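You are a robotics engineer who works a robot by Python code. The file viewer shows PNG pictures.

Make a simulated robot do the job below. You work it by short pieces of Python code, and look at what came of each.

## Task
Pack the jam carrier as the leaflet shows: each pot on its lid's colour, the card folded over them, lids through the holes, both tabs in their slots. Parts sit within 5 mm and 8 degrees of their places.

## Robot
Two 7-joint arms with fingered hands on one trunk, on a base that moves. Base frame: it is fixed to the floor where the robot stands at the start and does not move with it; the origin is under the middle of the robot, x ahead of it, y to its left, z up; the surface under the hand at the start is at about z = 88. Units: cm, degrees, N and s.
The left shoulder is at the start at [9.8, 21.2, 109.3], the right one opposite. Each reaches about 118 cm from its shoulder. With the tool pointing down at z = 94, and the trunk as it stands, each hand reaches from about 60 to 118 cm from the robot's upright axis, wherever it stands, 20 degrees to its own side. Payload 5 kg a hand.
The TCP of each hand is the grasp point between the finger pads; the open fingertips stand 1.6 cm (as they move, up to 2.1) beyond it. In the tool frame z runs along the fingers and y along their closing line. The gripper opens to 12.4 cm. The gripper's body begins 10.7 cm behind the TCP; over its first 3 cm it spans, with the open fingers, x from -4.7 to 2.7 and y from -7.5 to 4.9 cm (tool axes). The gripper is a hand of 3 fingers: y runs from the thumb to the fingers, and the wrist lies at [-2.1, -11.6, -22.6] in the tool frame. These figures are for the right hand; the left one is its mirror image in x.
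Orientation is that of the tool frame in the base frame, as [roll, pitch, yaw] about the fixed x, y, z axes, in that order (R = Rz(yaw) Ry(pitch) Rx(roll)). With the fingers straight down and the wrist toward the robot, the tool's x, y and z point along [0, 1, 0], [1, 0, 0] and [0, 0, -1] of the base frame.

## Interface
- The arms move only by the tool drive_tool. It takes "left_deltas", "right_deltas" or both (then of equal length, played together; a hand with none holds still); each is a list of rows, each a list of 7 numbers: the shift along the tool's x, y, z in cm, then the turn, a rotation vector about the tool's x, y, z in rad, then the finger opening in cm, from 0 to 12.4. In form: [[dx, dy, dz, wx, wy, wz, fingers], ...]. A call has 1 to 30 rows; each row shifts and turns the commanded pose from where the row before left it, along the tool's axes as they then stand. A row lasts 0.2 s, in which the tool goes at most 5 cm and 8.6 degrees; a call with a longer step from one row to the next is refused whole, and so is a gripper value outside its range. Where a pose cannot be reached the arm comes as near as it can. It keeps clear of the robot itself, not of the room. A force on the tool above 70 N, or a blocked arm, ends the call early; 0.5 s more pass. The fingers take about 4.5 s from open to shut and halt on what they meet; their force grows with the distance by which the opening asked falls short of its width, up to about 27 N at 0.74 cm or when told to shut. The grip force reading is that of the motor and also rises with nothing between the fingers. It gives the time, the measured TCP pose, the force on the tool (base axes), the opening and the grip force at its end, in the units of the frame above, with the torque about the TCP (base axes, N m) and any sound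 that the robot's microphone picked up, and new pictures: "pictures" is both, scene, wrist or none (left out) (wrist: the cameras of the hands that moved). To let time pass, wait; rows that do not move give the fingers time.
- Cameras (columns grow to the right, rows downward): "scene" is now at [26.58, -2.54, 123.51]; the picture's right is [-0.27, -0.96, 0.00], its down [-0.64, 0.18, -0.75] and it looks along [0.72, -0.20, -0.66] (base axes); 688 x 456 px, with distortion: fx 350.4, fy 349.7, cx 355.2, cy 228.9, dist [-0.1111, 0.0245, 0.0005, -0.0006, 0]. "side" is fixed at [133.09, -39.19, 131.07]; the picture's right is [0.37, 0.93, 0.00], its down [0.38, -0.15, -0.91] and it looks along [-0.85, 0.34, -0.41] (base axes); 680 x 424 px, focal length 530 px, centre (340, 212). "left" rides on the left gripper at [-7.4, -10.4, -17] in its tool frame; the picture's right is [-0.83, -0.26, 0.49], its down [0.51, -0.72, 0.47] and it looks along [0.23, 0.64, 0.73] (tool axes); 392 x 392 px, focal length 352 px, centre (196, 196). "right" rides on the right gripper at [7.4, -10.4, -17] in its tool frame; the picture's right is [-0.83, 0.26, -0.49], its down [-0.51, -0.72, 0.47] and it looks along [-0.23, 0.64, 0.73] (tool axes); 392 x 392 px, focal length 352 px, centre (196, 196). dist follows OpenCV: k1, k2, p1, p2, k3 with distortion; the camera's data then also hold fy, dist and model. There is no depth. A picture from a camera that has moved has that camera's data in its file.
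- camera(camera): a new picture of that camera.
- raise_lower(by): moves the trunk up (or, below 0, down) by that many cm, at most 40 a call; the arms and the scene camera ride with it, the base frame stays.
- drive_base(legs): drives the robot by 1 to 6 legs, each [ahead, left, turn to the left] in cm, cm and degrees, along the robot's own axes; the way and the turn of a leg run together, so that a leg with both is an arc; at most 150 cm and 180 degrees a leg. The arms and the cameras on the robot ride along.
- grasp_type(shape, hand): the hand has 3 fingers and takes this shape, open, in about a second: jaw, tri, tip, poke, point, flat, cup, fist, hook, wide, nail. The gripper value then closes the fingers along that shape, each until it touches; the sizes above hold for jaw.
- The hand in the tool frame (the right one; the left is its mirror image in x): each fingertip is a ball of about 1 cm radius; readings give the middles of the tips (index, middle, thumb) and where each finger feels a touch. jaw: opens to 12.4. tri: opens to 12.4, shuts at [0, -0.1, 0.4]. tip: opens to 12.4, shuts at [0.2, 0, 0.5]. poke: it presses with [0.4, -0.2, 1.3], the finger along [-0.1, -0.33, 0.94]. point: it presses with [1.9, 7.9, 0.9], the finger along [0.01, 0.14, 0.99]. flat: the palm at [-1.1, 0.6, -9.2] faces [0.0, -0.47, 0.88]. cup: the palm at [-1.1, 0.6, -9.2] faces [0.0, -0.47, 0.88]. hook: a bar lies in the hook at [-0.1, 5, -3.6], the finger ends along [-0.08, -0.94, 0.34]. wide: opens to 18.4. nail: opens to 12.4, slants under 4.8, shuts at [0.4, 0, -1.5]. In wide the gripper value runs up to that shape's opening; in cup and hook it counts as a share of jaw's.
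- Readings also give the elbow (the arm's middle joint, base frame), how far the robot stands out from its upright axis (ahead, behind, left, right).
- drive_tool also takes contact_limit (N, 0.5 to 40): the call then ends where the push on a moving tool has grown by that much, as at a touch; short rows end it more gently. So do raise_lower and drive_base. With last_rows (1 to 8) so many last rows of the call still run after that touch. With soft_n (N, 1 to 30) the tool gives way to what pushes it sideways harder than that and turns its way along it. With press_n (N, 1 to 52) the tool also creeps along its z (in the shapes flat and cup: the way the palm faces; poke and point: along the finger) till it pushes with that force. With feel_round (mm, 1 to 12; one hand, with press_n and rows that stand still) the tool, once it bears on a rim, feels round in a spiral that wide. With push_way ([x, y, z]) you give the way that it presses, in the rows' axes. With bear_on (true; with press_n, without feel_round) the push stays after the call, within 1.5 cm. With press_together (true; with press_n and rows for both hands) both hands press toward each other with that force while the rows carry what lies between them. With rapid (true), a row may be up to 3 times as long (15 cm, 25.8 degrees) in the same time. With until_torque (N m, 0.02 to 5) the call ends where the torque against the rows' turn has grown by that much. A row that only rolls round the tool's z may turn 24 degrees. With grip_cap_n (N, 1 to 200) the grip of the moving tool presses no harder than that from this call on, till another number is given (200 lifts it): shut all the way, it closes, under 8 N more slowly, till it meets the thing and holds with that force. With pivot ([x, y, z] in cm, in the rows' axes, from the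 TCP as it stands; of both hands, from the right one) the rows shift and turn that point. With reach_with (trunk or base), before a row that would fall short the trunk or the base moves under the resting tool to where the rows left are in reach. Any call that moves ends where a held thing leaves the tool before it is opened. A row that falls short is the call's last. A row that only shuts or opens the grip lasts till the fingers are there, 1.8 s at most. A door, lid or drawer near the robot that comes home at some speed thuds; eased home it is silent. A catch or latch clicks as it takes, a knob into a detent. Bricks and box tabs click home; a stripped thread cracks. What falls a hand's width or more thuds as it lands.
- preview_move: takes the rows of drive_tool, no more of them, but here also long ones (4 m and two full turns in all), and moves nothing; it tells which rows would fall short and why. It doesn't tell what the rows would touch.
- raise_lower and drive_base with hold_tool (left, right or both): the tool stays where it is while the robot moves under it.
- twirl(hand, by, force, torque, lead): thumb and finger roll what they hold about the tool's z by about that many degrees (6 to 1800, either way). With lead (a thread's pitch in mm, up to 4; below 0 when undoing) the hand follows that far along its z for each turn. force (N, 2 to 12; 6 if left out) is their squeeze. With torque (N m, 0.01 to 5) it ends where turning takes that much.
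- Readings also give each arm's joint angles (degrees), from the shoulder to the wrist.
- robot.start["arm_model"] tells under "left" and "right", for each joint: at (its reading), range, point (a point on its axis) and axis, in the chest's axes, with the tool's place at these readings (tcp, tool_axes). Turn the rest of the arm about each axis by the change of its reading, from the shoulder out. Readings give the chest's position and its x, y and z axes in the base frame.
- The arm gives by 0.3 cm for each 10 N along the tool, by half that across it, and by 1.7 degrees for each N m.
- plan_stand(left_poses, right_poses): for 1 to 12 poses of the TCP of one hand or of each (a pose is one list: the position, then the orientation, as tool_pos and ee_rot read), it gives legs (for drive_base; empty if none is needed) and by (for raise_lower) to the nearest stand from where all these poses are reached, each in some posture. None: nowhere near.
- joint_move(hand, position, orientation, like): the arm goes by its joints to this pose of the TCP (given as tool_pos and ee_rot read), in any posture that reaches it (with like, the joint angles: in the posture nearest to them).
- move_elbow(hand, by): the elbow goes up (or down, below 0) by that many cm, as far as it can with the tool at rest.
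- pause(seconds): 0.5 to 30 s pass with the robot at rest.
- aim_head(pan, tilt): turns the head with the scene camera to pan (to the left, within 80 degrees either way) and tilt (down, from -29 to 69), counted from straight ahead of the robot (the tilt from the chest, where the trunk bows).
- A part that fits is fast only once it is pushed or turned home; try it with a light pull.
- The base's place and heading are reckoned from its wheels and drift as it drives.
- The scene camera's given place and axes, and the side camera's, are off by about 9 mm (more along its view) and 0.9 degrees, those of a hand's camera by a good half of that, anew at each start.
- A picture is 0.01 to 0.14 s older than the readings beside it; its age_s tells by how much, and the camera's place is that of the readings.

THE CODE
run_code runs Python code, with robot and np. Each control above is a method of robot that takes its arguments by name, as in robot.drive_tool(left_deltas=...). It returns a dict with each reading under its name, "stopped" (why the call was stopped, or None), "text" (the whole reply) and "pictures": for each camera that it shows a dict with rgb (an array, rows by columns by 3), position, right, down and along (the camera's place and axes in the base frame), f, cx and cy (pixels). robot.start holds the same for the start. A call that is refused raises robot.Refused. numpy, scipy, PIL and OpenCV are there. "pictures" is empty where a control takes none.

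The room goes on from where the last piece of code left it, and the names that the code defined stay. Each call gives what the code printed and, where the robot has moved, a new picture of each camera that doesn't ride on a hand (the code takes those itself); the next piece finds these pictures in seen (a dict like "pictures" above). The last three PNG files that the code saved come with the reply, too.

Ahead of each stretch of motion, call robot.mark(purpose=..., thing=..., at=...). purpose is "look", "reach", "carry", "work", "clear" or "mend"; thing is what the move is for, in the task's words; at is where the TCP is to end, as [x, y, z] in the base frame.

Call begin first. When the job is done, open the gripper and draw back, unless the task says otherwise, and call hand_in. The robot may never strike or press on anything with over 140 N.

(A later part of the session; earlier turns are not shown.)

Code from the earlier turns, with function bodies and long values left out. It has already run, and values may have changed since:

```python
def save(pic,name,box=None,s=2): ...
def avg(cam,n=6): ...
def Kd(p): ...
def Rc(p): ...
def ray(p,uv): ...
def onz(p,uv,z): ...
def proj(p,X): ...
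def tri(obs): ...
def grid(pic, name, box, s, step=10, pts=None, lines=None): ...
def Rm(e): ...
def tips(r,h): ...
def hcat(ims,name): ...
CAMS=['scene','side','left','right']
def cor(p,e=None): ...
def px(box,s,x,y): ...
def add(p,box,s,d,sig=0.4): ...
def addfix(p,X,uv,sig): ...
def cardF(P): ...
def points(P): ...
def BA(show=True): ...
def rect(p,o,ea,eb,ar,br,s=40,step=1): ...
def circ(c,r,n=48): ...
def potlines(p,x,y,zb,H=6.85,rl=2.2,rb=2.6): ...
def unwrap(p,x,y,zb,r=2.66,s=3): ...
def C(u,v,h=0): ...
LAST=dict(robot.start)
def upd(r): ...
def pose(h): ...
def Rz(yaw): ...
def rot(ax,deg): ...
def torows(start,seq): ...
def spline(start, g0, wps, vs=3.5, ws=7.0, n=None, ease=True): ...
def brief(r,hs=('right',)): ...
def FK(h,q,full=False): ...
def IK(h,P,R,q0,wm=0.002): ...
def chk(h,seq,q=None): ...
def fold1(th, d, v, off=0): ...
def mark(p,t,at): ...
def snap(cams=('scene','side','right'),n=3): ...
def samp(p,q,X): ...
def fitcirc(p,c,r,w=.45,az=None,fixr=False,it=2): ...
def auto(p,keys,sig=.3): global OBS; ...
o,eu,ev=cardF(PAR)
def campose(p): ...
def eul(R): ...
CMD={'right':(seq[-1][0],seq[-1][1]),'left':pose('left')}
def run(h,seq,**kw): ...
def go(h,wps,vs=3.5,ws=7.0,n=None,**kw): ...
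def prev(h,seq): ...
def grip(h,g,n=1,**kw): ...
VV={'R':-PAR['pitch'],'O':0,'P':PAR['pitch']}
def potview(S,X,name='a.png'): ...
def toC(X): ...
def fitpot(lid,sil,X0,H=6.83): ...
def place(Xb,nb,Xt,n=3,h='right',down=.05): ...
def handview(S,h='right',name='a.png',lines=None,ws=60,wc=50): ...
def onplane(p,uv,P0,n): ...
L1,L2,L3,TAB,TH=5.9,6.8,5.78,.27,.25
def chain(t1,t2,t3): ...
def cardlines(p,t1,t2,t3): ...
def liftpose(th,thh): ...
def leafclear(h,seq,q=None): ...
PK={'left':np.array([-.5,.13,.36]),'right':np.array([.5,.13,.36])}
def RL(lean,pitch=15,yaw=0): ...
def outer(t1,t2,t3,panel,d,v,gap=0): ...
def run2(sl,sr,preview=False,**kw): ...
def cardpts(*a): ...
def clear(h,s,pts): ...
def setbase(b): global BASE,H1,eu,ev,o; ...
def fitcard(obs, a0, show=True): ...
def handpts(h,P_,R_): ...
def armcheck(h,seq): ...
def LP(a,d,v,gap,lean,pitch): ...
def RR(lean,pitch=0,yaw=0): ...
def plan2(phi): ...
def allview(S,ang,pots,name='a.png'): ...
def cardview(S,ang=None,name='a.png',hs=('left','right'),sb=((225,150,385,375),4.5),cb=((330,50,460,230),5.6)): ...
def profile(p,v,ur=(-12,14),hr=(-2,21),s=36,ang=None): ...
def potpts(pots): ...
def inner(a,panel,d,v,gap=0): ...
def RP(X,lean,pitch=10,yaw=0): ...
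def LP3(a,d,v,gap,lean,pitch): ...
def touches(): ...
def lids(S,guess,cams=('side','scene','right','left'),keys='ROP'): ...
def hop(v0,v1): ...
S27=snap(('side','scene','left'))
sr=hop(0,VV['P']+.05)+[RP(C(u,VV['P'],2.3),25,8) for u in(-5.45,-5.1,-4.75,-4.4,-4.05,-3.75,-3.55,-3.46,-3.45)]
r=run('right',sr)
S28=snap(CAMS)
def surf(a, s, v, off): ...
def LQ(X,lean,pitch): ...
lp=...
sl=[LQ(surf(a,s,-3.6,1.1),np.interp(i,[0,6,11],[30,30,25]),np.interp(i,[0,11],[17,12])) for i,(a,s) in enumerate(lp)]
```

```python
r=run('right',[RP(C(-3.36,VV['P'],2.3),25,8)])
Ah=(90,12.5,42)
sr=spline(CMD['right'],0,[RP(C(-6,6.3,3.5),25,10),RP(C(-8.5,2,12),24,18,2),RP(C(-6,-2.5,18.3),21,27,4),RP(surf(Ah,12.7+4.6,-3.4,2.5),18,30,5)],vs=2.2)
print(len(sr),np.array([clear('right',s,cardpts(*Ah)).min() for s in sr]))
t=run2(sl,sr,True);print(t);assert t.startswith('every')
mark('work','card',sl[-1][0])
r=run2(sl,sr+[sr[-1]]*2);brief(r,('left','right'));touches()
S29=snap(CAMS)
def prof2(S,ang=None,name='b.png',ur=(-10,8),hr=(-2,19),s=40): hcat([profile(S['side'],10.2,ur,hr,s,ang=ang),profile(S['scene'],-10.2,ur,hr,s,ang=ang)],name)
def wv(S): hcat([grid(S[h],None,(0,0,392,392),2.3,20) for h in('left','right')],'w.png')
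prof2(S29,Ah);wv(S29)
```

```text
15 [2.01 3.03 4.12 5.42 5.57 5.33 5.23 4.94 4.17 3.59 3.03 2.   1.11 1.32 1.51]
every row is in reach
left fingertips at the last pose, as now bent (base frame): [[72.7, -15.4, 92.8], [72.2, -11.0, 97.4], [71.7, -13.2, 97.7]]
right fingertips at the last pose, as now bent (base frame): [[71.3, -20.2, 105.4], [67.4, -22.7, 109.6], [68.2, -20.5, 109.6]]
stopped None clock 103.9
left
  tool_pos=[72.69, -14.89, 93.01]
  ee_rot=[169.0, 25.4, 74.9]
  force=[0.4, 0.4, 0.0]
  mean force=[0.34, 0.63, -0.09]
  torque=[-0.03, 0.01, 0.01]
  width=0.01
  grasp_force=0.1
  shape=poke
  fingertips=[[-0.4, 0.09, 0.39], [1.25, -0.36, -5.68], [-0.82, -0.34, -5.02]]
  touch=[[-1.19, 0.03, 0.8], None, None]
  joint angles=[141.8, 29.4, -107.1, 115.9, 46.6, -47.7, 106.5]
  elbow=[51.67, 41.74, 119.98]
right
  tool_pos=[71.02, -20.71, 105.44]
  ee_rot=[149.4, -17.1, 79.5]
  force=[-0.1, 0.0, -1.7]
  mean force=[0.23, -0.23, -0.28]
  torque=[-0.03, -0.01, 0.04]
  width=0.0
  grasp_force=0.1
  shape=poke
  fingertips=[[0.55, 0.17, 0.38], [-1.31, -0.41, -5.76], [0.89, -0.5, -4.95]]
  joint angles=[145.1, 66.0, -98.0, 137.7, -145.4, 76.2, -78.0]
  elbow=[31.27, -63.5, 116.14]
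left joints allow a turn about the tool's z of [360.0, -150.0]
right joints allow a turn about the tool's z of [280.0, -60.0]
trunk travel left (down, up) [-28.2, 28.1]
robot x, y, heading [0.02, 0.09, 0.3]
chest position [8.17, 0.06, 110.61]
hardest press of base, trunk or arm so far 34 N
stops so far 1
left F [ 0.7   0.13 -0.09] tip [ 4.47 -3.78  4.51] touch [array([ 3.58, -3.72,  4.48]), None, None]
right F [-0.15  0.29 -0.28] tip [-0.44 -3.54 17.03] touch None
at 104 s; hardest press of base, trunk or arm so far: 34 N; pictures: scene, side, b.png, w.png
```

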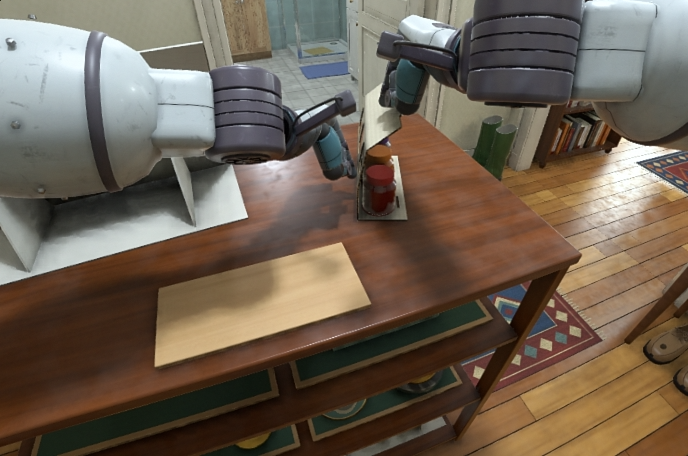

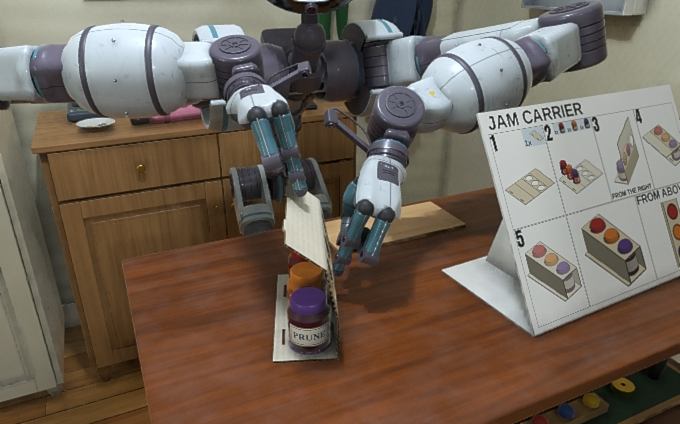

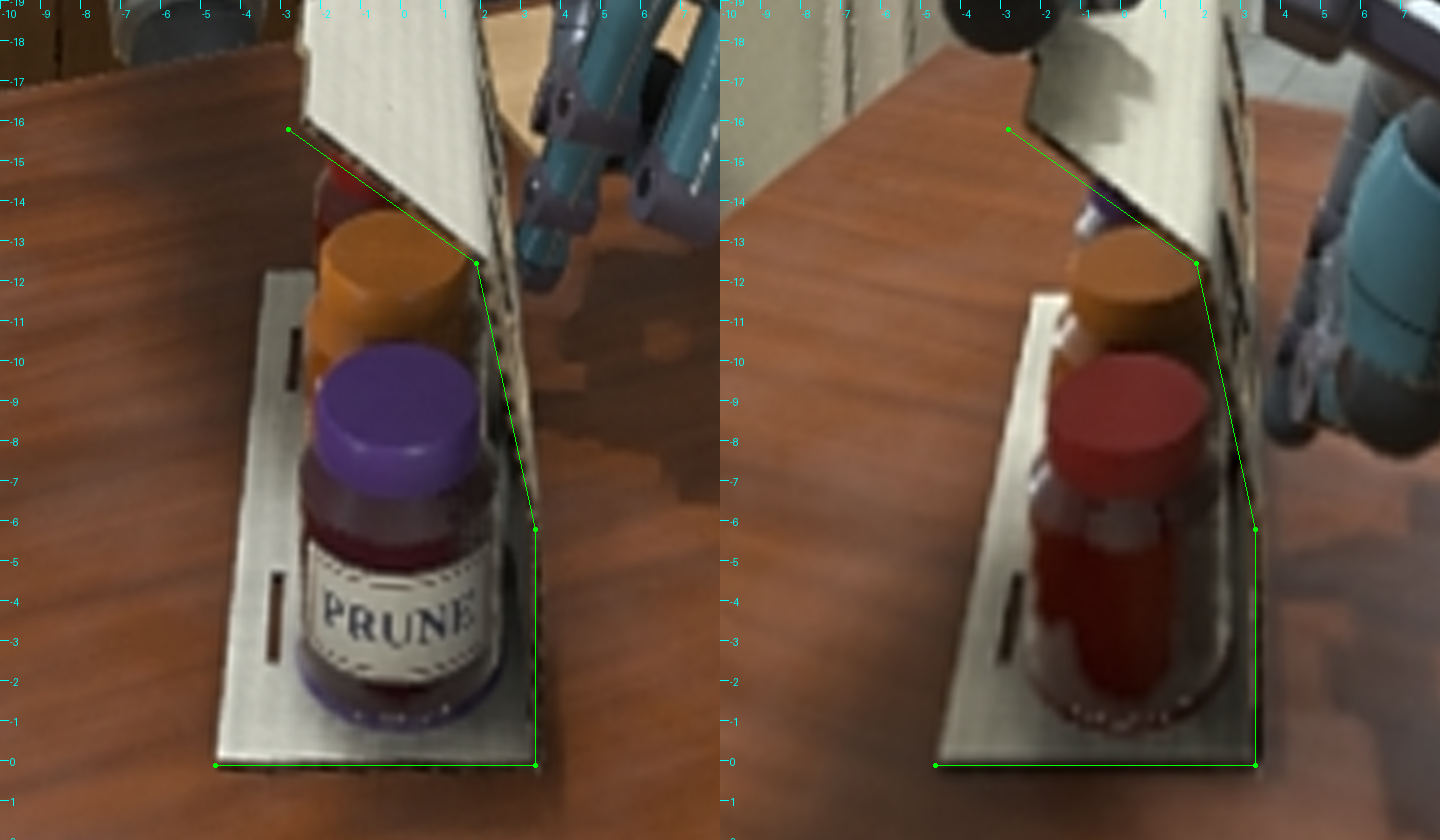

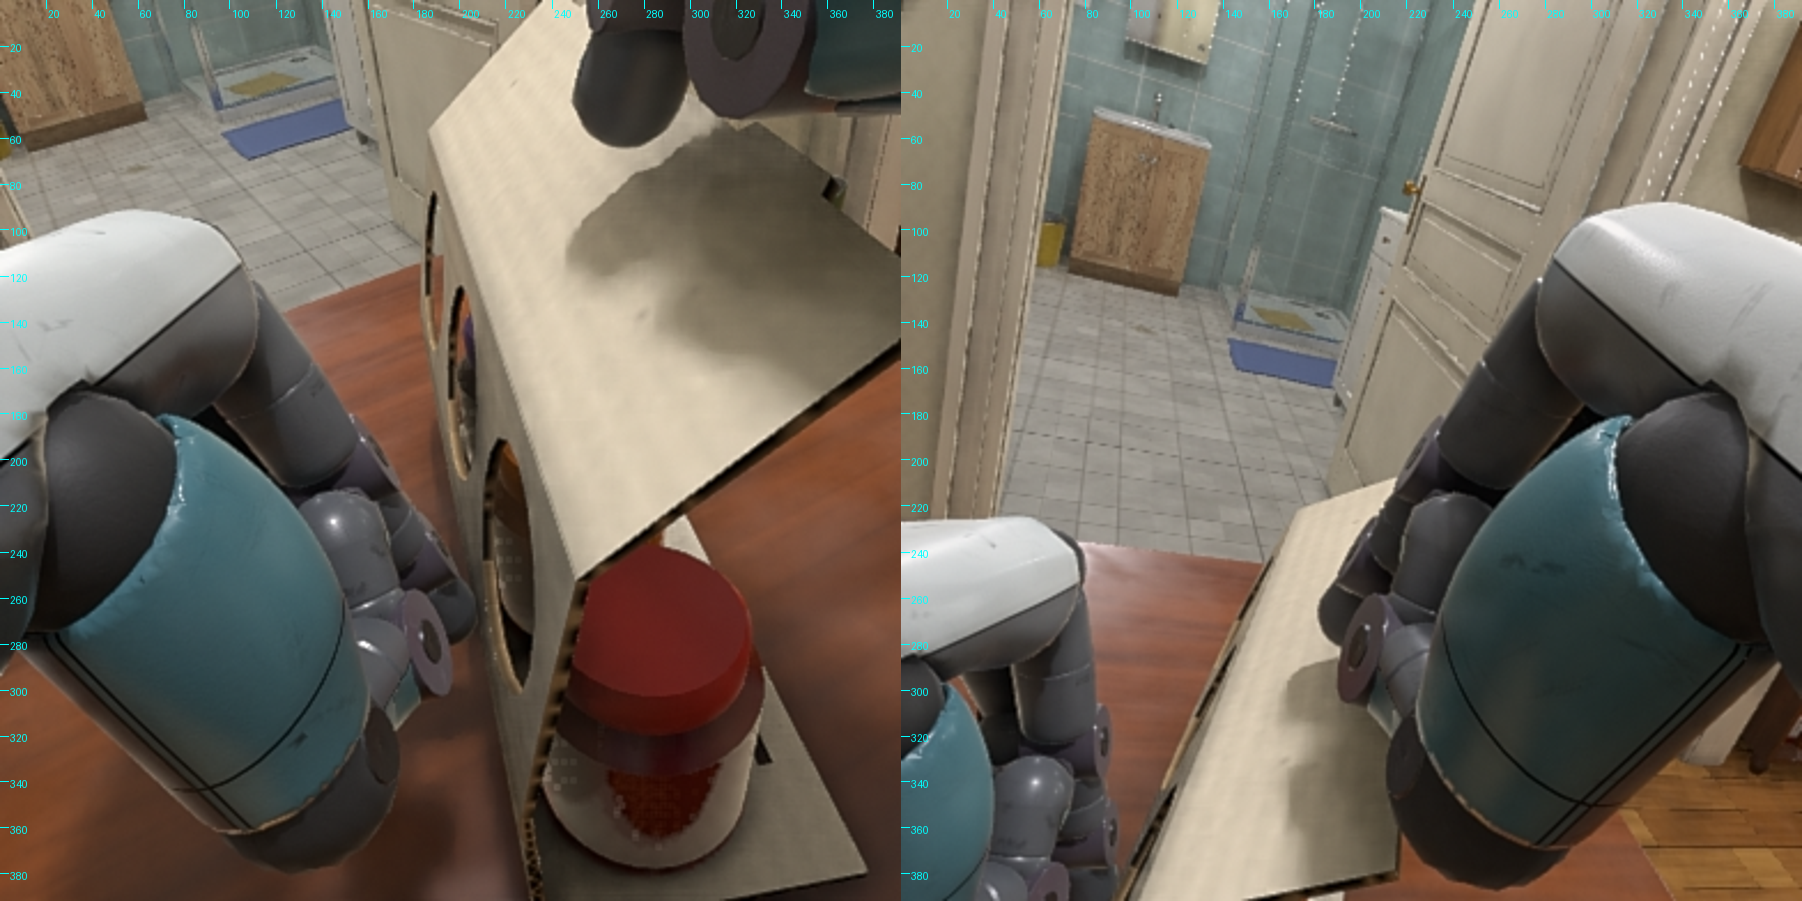

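```python
D0=4.55;RO=.78
def RF(a,off=.98,dd=0):
    w=sum(a);lean=np.interp(w,[143,270],[18,25]);pitch=np.interp(w,[215,270],[30,15]);yaw=np.interp(w,[215,270],[5,2])
    d=D0-RO*np.radians(w-143-(lean-18))+dd
    return RP(surf(a,12.7+d,-3.4,off),lean,pitch,yaw)
pl=[(89.5,12,43),(89.5,14,49),(89.5,16,56),(89.5,18,63),(89.5,20,70),(89.5,22,76),(89.5,24,80),(89.5,25,82)]
sr=[RF((89.5,11.5,41.5),1.7)]+[RF(a) for a in pl];sr+=[sr[-1]]*2
sl=[(CMD['left'][0]-.08*eu,CMD['left'][1],0)]
t=run2(sl,sr,True);print(t);assert t.startswith('every')
mark('work','card',RF((90,90,90))[0])
r=run2(sl,sr);print(r['stopped'],r['right_joint angles'],r['right_elbow'],r.get('right_touch'));touches()
S30=snap(CAMS);prof2(S30,pl[-1]);wv(S30)
```

```text
every row is in reach
left fingertips at the last pose, as now bent (base frame): [[72.7, -15.5, 92.8], [72.1, -11.1, 97.4], [71.7, -13.2, 97.7]]
right fingertips at the last pose, as now bent (base frame): [[70.6, -23.1, 100.0], [66.5, -25.8, 104.1], [67.2, -23.6, 104.2]]
None [138.9, 72.0, -99.6, 139.8, -153.5, 70.9, -74.9] [27.76, -65.56, 112.97] [[-0.27, 0.42, 1.41], None, None]
left F [ 0.25  0.38 -0.24] tip [ 4.5  -3.82  4.47] touch None
right F [-1.14  0.17  3.21] tip [-3.63 -3.28 11.88] touch [array([-3.9 , -2.6 , 10.88]), None, None]
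at 106 s; hardest press of base, trunk or arm so far: 34 N; pictures: scene, side, b.png, w.png
```

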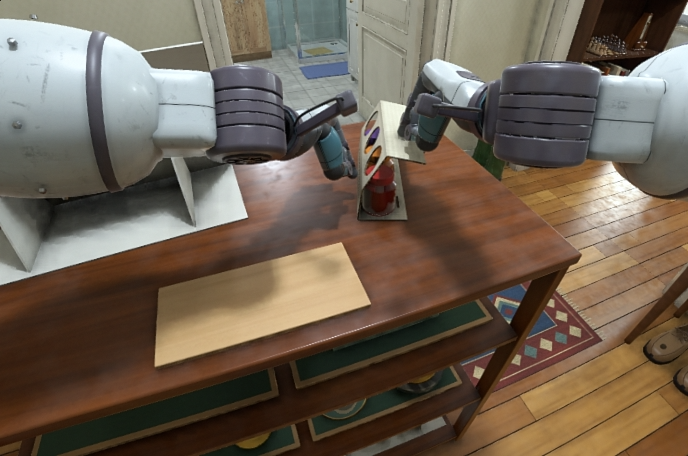

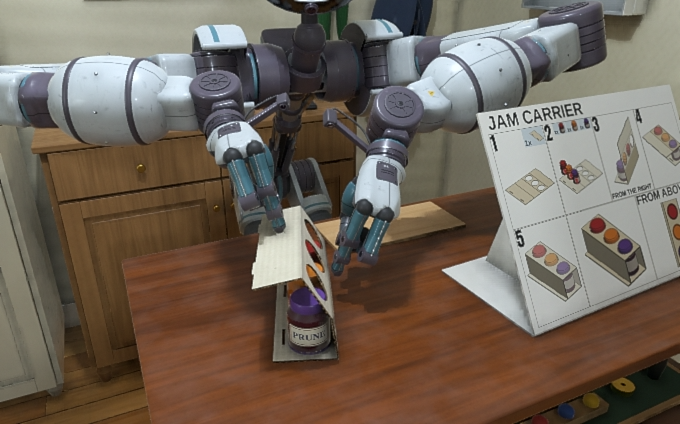

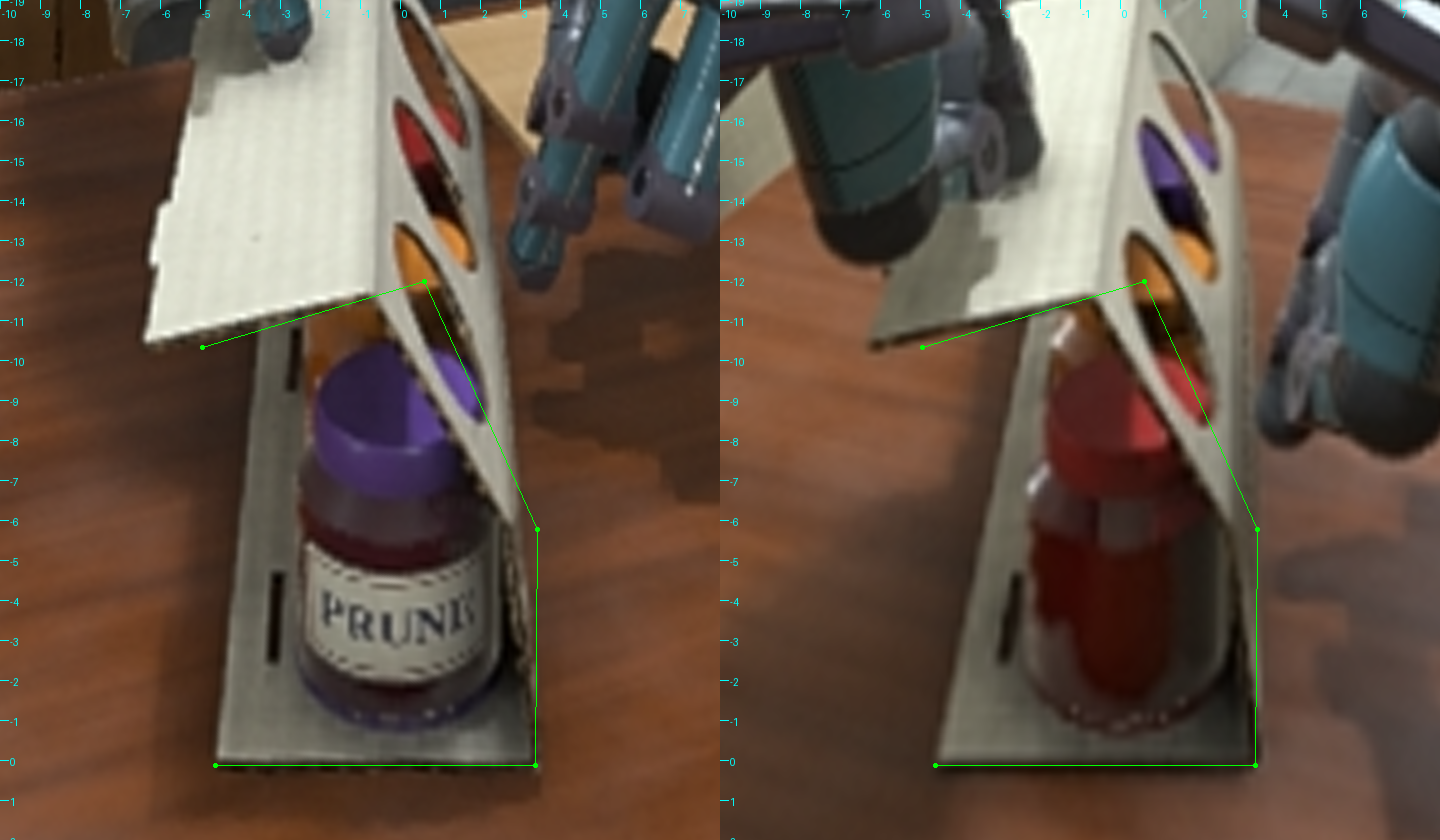

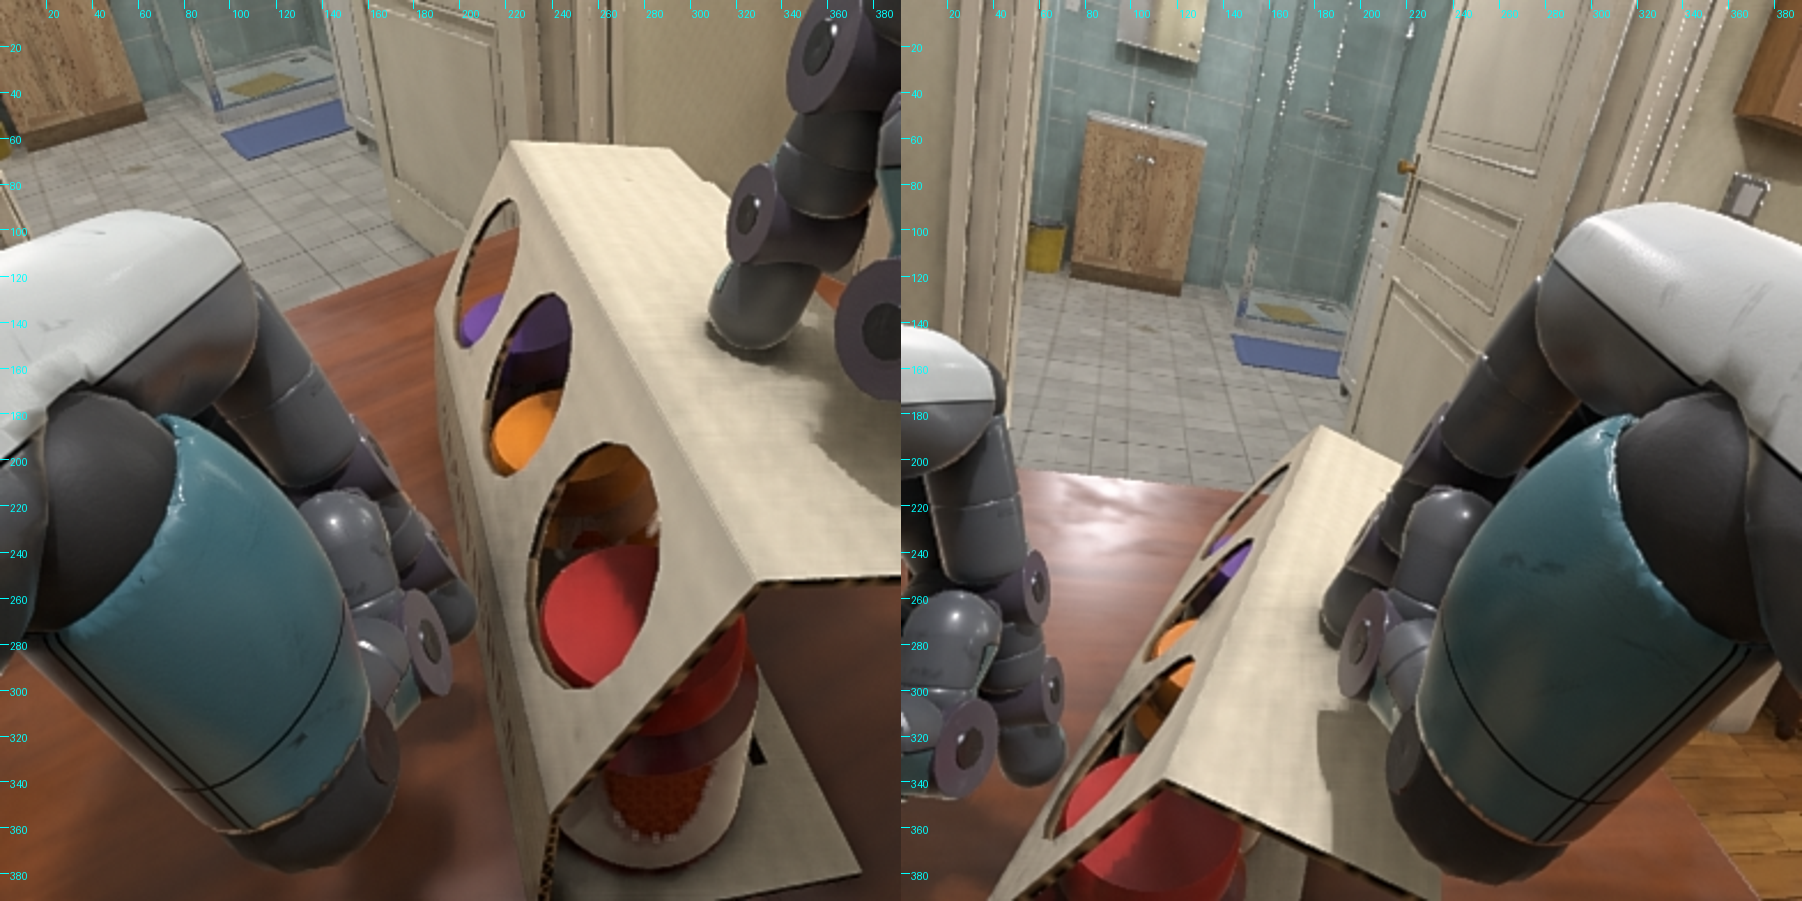

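```python
def hh(sr_,sl_=None):
    sl_=sl_ or CMD['left'];X,rr=handpts('right',sr_[0],sr_[1]);Y,r2=handpts('left',sl_[0],sl_[1]);return round((np.linalg.norm(X[:,None]-Y[None],axis=2)-rr[:,None]-r2[None]).min(),1)
print(toC(CMD['right'][0]+CMD['right'][1]@PK['right']),toC(surf((96,25,70.5),12.7+2.9,-3.4,.98)),hh(CMD['right']))
pl=[((95.7,28,70),2.88,21),((95,33,69),2.85,20.5),((94,38,68.5),2.82,20),((93,44,68),2.8,19.5),((92,50,67),2.8,19),((91,55,67),2.85,18),((90.5,59,67),2.95,17)]
sr=[RP(surf(a,12.7+d,-3.4,.98),l,30,5) for a,d,l in pl];sr+=[sr[-1]]*2
print([hh(s) for s in sr]);armcheck('right',sr)
t=prev('right',sr);print(t);assert t.startswith('every')
r=run('right',sr);print(r['stopped'],r['right_joint angles'],r['right_elbow'],r.get('right_touch'));touches()
S31=snap(CAMS);prof2(S31,pl[-1][0]);wv(S31)
```

```text
[-3.37 -3.4  11.8 ] [-3.78 -3.4  11.95] 3.3
[np.float64(3.8), np.float64(3.9), np.float64(4.0), np.float64(4.1), np.float64(4.3), np.float64(4.3), np.float64(4.4), np.float64(4.4), np.float64(4.4)]
right leaflet-hand, leaflet-forearm, elbow z, wrist z
 [[ 28.5  28.7  28.9  29.2  29.4  29.5  29.6  29.6  29.6]
 [ 33.9  34.1  34.2  34.4  34.6  34.7  34.7  34.7  34.7]
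 [112.7 112.5 112.4 112.1 111.9 111.8 111.6 111.6 111.6]
 [112.  111.7 111.3 110.7 110.1 109.6 109.2 109.2 109.2]] [ 136.   74. -101.  140. -158.   71.  -77.]
every row is in reach
right fingertips at the last pose, as now bent (base frame): [[70.1, -25.3, 96.5], [65.9, -27.5, 100.8], [66.7, -25.3, 100.8]]
None [137.4, 74.0, -103.1, 140.3, -157.9, 70.3, -76.5] [26.16, -66.43, 111.88] [[0.75, 0.44, 1.36], None, None]
left F [ 0.   -0.19 -0.06] tip [ 4.48 -3.81  4.47] touch None
right F [-3.06  1.64  2.74] tip [-5.78 -3.41  8.16] touch [array([-5.24, -2.68,  7.64]), None, None]
at 108 s; hardest press of base, trunk or arm so far: 34 N; pictures: scene, side, b.png, w.png
```

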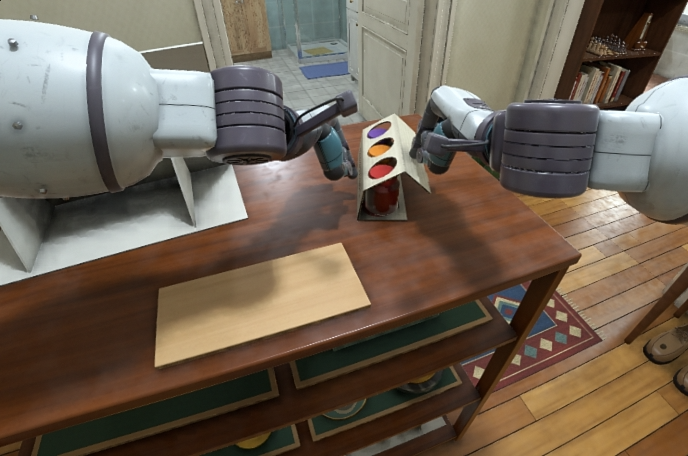

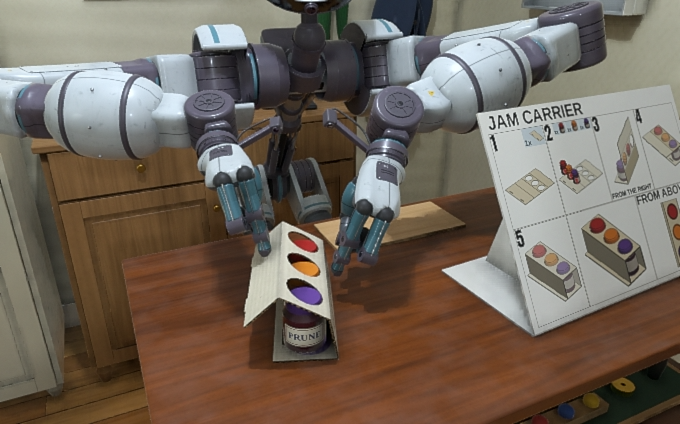

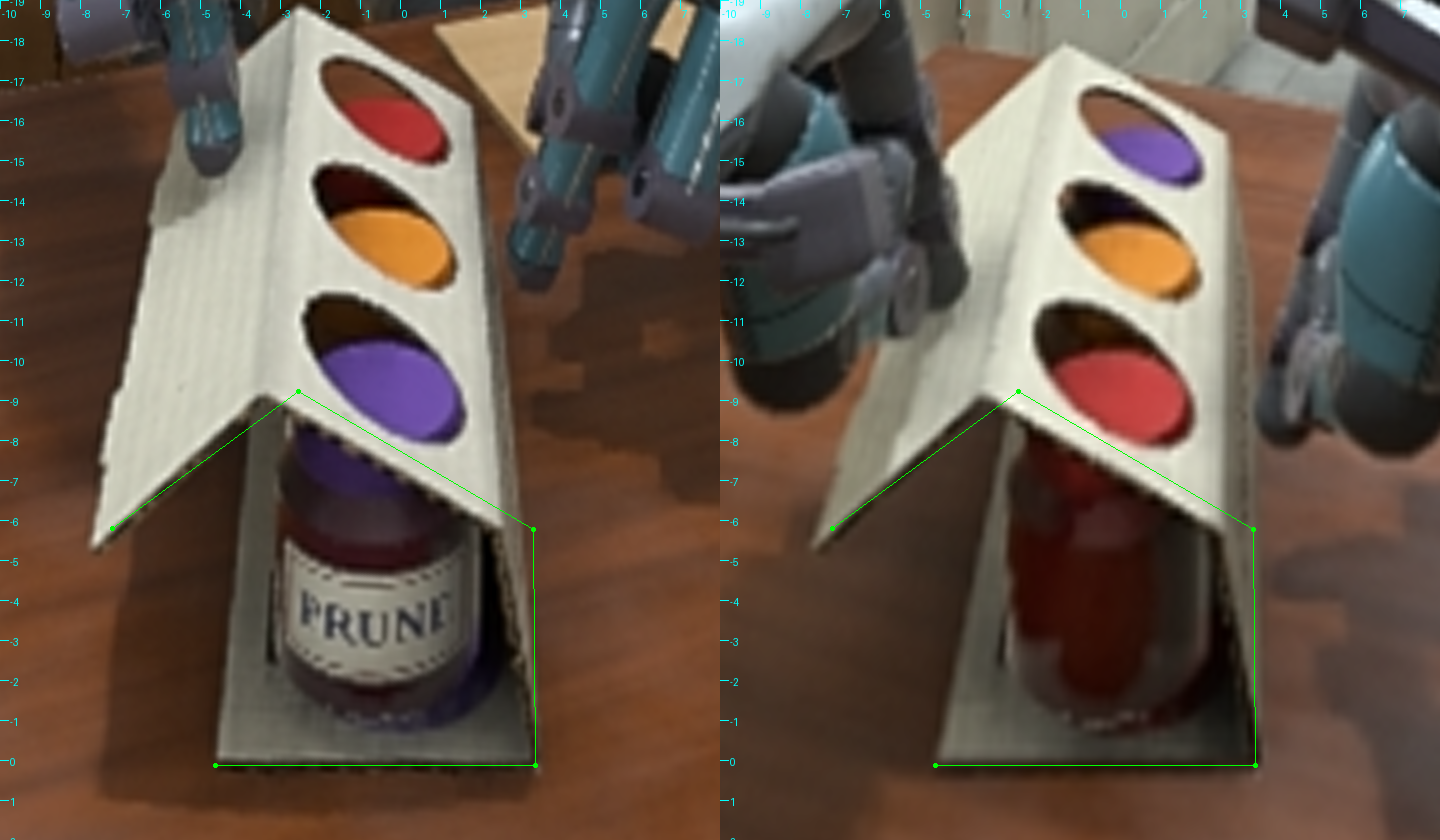

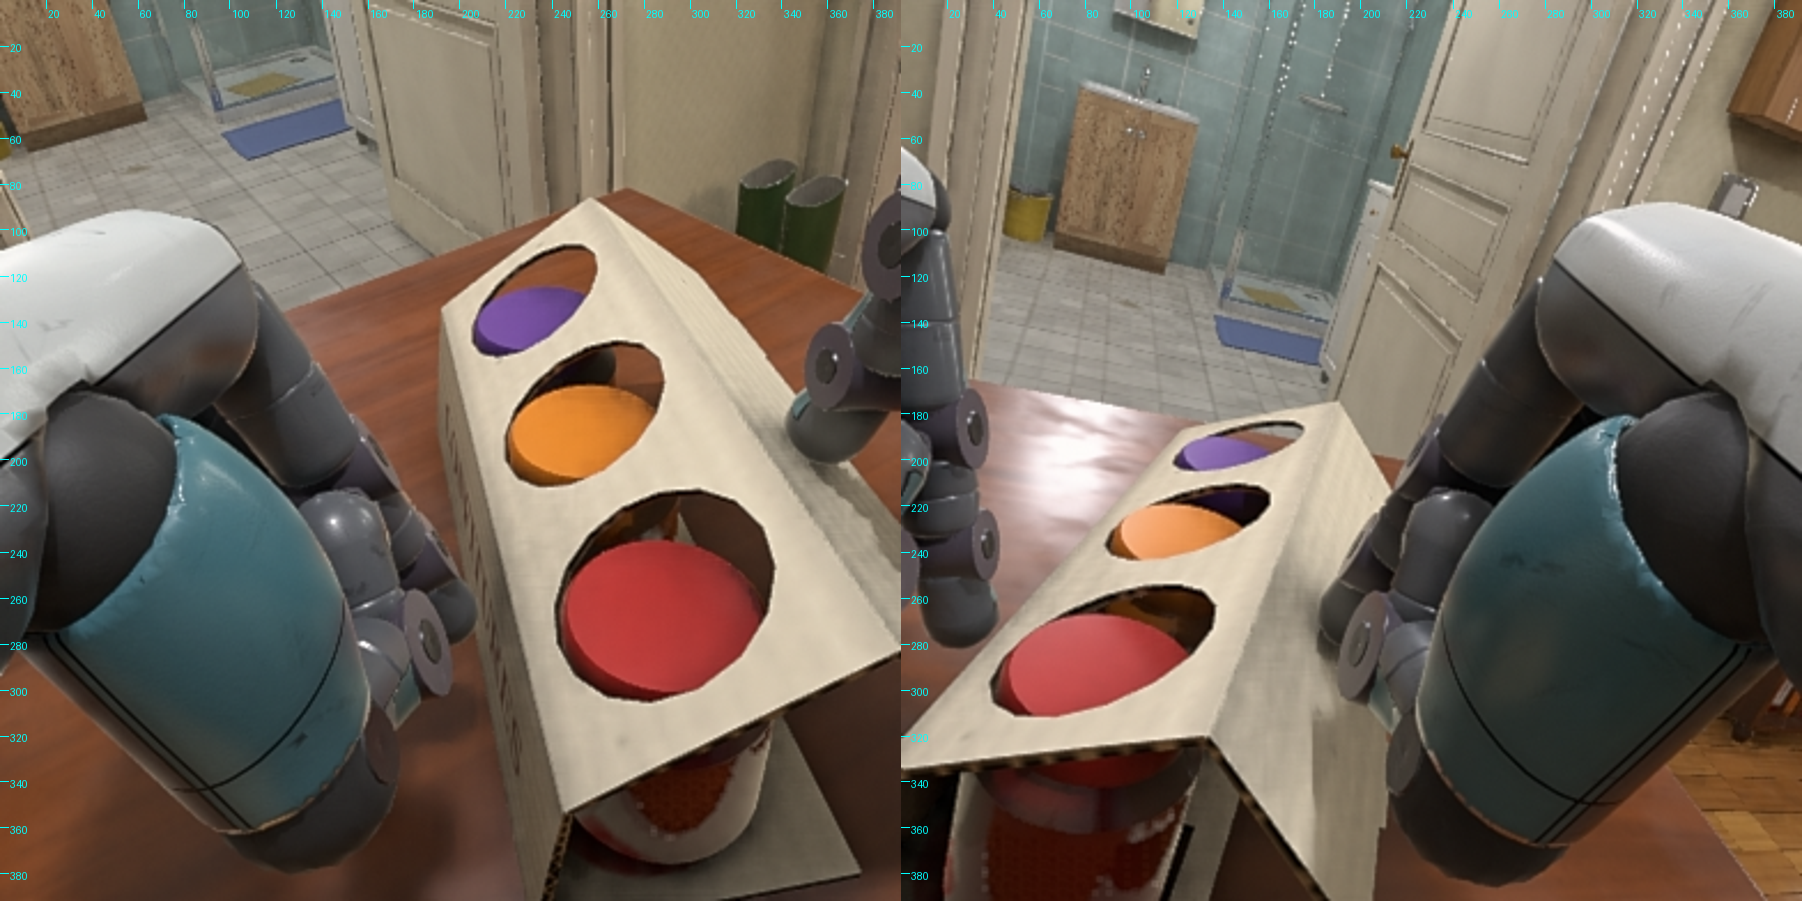

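```python
Ld=lids(S31,{k:(-.55,VV[k]) for k in 'ROP'})
def pfit(S,far,near,a0,ur=(-10,8),hr=(-2,19),s=40,show=True):
    # points clicked in prof2 pictures -> card pose and angles
    W=(ur[1]-ur[0])*s;obs=[]
    for p,dd,sd,x0 in((S['side'],far,1,0),(S['scene'],near,-1,W)):
        obs.append((p,(0,0),1,{(i,sd):tuple(proj(cor(p),C(ur[0]+(x-x0)/s,10.2*sd,hr[1]-y/s))[0]) for i,(x,y) in dd.items()}))
    return fitcard(obs,np.array(a0,float),show)
ang=pfit(S31,{0:(216,760),1:(538,766),2:(499,530),3:(264,399),4:(93,549)},{0:(936,758),1:(1256,764),2:(1220,530),3:(984,397),4:(812,548)},(99,51.5,69.5))
Pn,dd=chain(*ang);Xc=CMD['right'][0]+CMD['right'][1]@PK['right'];Xa=tips(LAST,'right')[0]
for X in(Xc,Xa): print((X-Pn[2])@dd[2],(X-Pn[2])@np.cross(dd[2],ev),toC(X))
```

```text
R side [-0.51 -0.01] r2.13 q0.40 | scene [-0.46  0.03] r2.11 q0.41 | right [-0.67 -0.13] r2.20 q0.48 | left [-0.4  -0.11] r2.15 q0.44
O side [-0.51  0.14] r2.22 q0.47 | scene [-0.56 -0.08] r2.27 q0.55 | right [-0.74  0.06] r2.16 q0.53 | left [-0.42 -0.06] r2.08 q0.38
P side [-0.49 -0.13] r2.10 q0.49 | scene [-0.5   0.14] r2.10 q0.33 | right [-0.69  0.02] r2.15 q0.47 | left [-0.48 -0.24] r2.10 q0.52
base [ 1.74 -0.24 -1.96] angles [98.84 51.26 71.49] res [ 0.1  0.1 -0.3 -0.   0.3  0.4  0.1 -0.4 -0.3  0.3 -0.1  0.2 -0.   0.1  0.   0.2 -0.  -0.2  0.1  0.2]
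2.118415075932698 0.7636012454176497 [-5.51 -3.42  8.25]
2.4005457956109733 0.8918612896695856 [-5.81 -3.43  8.16]
at 108 s; hardest press of base, trunk or arm so far: 34 N; pictures: none, as the robot has not moved
```

```python
XL=toC(CMD['left'][0]+CMD['left'][1]@PK['left']);print(XL)
sl=[LQ(C(u,XL[1],h),25,12) for u,h in[(4.25,3.9),(4.1,3.2),(4.04,2.9)]]
def RG(a,lean,pitch,v,yaw=5,dd=0,off=.76):
    d=2.12-.9*np.radians(sum(a)-221.6-(lean-17))+dd
    return RP(surf(a,12.7+d,v,off),lean,pitch,yaw)
pl=[((98.5,52.5,71.5),17.3,29.7,-3.38),((98,54.5,71.5),17.8,29,-3.36),((97.3,57.5,72),18.5,28.2,-3.34),((96.6,61,72),19.2,27.4,-3.33),((96.2,64,72),19.7,26.6,-3.32),((96,66,72),20,26,-3.31)]
sr=[RG(*p) for p in pl];sr+=[sr[-1]]*2
armcheck('left',sl);armcheck('right',sr);t=run2(sl,sr,True);print(t);assert t.startswith('every')
r=run2(sl,sr);print(r['stopped'],r['right_joint angles'],r['right_elbow'],r.get('right_touch'));touches()
S32=snap(CAMS);prof2(S32,pl[-1][0],hr=(-2,17),s=46);wv(S32)
```

```text
[ 4.37 -3.61  4.47]
left leaflet-hand, leaflet-forearm, elbow z, wrist z
 [[ 11.4  11.8  12. ]
 [  9.8  10.   10.1]
 [119.8 119.2 119. ]
 [109.4 108.7 108.4]] [ 140.   29. -107.  116.   44.  -48.  107.]
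right leaflet-hand, leaflet-forearm, elbow z, wrist z
 [[ 29.6  29.7  29.8  29.9  30.   30.   30.   30. ]
 [ 34.8  34.8  34.9  35.   35.1  35.2  35.2  35.2]
 [111.9 111.8 111.7 111.6 111.5 111.4 111.4 111.3]
 [109.1 109.1 109.  108.8 108.7 108.6 108.6 108.6]] [ 136.   75. -102.  139. -154.   66.  -76.]
every row is in reach
left fingertips at the last pose, as now bent (base frame): [[72.6, -15.8, 91.2], [72.0, -11.4, 95.8], [71.6, -13.6, 96.1]]
right fingertips at the last pose, as now bent (base frame): [[70.1, -25.1, 94.9], [66.3, -27.9, 99.3], [67.0, -25.7, 99.4]]
None [136.4, 75.4, -102.8, 138.8, -154.6, 65.3, -76.7] [24.92, -66.45, 111.34] [[0.85, 0.43, 1.48], None, None]
left F [2.21 0.15 0.68] tip [ 4.11 -3.86  3.01] touch [array([ 3.27, -3.69,  2.85]), None, None]
right F [-3.08 -0.7   1.81] tip [-5.92 -3.46  6.64] touch [array([-5.16, -2.73,  6.  ]), None, None]
at 110 s; hardest press of base, trunk or arm so far: 34 N; pictures: scene, side, b.png, w.png
```

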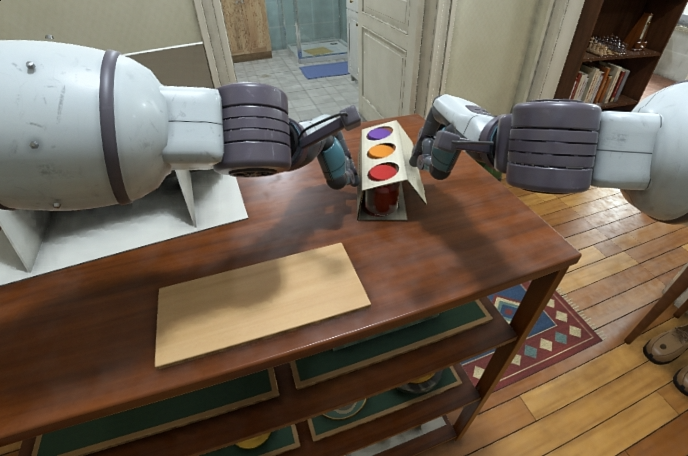

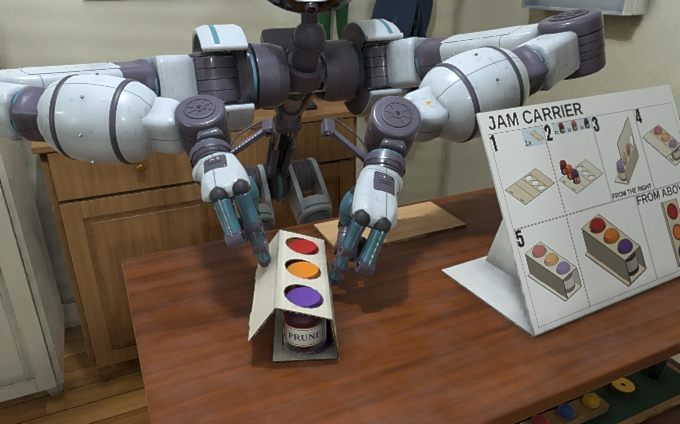

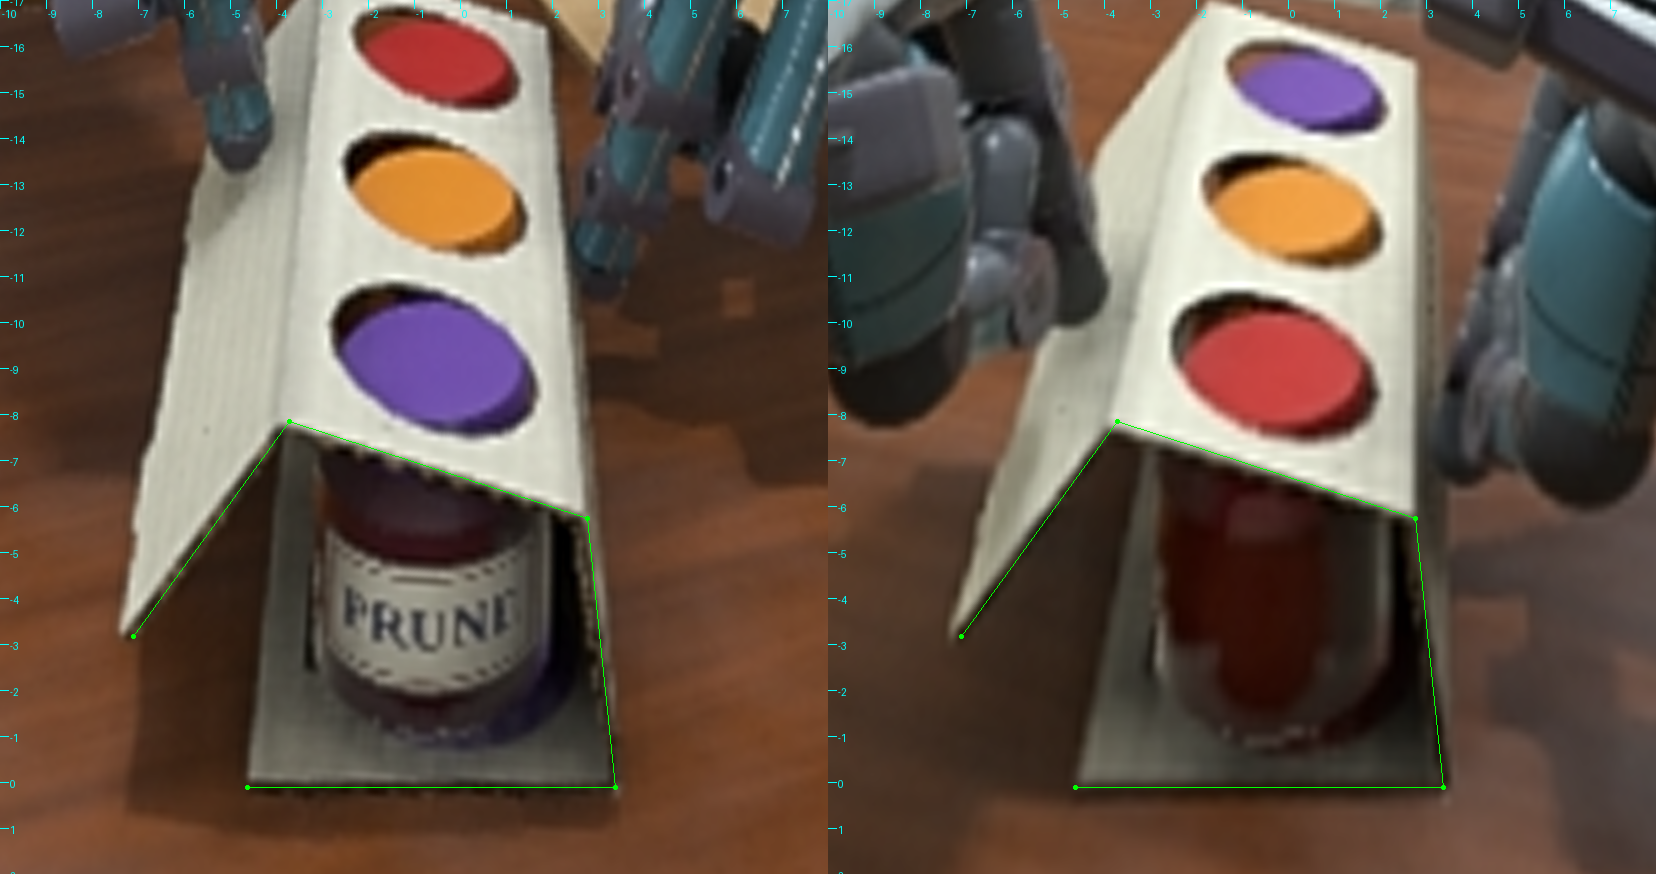

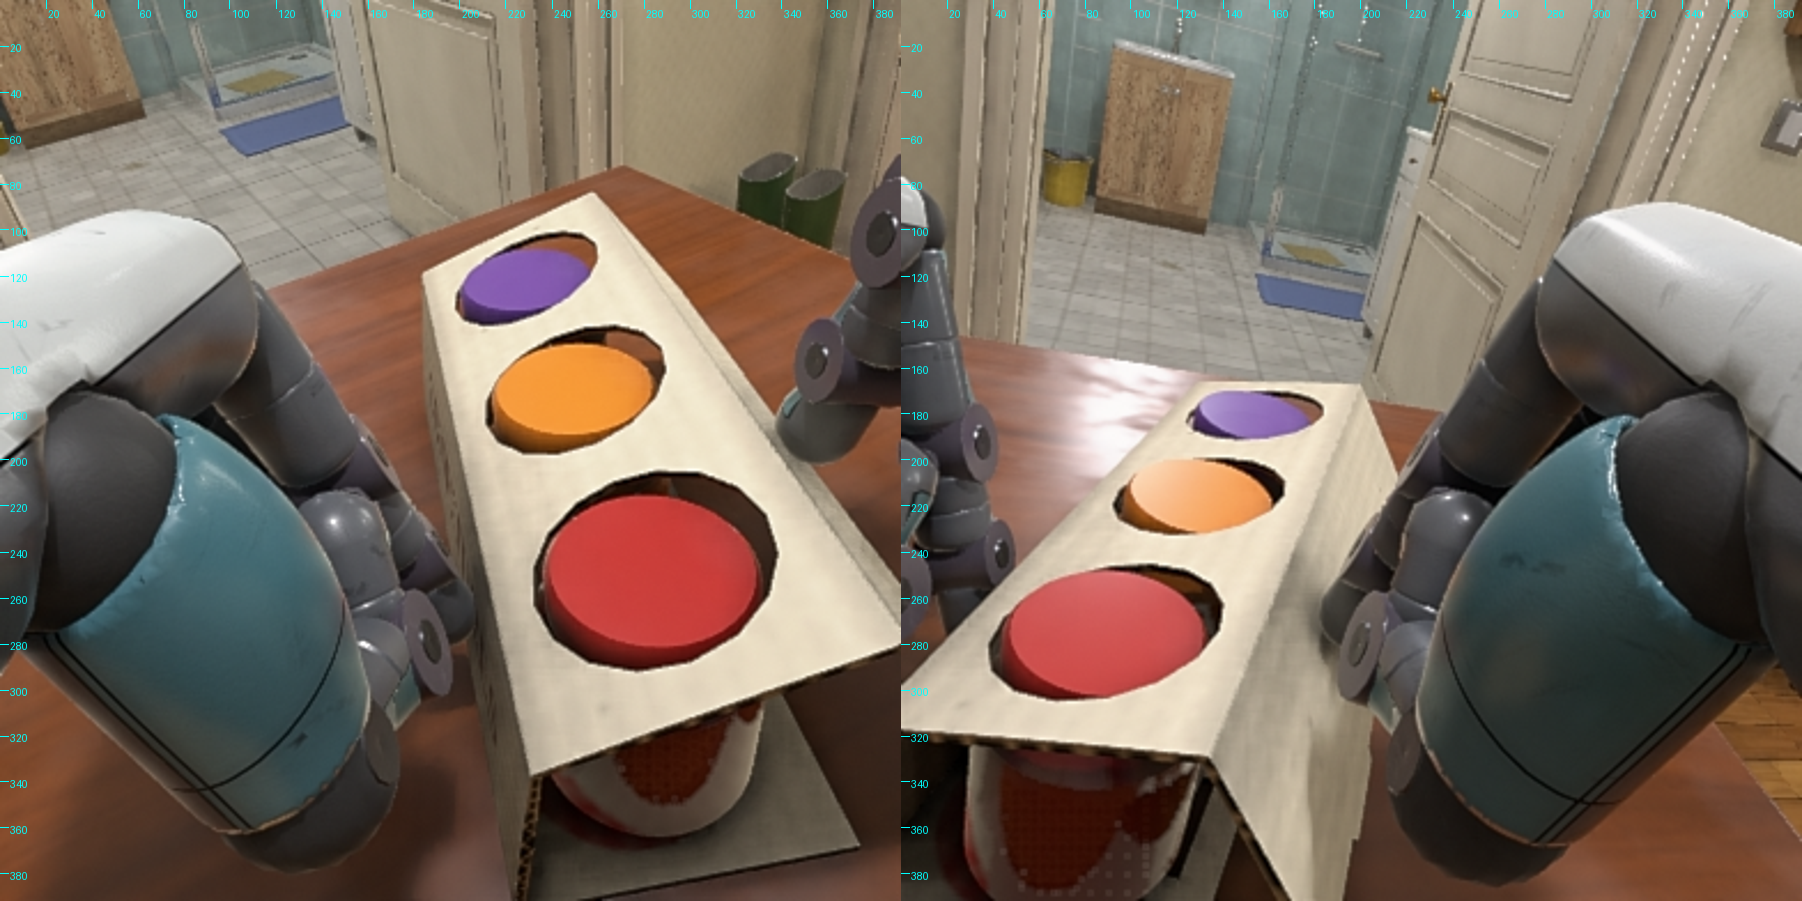

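```python
pl=[((96,68,72.5),20.3,25.5,-3.32),((96,71,73.5),20.8,25,-3.31),((96,74,75),21.4,24,-3.30),((96,76.5,77),22,23,-3.29),((96,78,79),22.5,22,-3.28),((96,78.8,81.5),23,21,-3.27),((96,79,83),23.3,20.5,-3.27)]
sr=[RG(*p) for p in pl];sr+=[sr[-1]]*2
t=prev('right',sr);print(t);assert t.startswith('every')
r=run('right',sr);print(r['stopped'],r['right_joint angles'],r['right_elbow'],r.get('right_touch'));touches()
S33=snap(CAMS);PV=dict(ur=(-8,6),hr=(-2,13),s=60);prof2(S33,pl[-1][0],**PV);wv(S33)
Ld=lids(S33,{k:(-.5,VV[k]) for k in 'ROP'})
```

```text
every row is in reach
right fingertips at the last pose, as now bent (base frame): [[70.2, -24.9, 93.1], [66.9, -28.0, 97.5], [67.6, -25.8, 97.8]]
None [135.2, 76.0, -102.5, 136.5, -149.7, 60.0, -77.2] [24.65, -66.56, 110.9] [[0.77, 0.61, 1.45], None, None]
left F [ 5.97 -0.56  0.71] tip [ 4.16 -3.83  3.05] touch [array([ 3.38, -3.56,  2.73]), None, None]
right F [-4.74 -1.38  0.69] tip [-5.45 -3.35  4.74] touch [array([-4.72, -2.53,  4.14]), None, None]
R side [-0.63 -0.04] r2.09 q0.68 | scene [-0.63 -0.12] r2.12 q0.71 | right [-0.67 -0.  ] r2.07 q0.75 | left [-0.52 -0.23] r2.07 q0.71
O side [-0.65  0.05] r2.11 q0.78 | scene [-0.64  0.05] r2.13 q0.82 | right [-0.67  0.05] r2.09 q0.84 | left [-0.53 -0.24] r2.06 q0.81
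P side [-0.63 -0.02] r2.09 q0.73 | scene [-0.66  0.01] r2.11 q0.66 | right [-0.66 -0.07] r2.08 q0.77 | left [-0.51 -0.43] r2.07 q0.70
at 112 s; hardest press of base, trunk or arm so far: 34 N; pictures: scene, side, b.png, w.png
```

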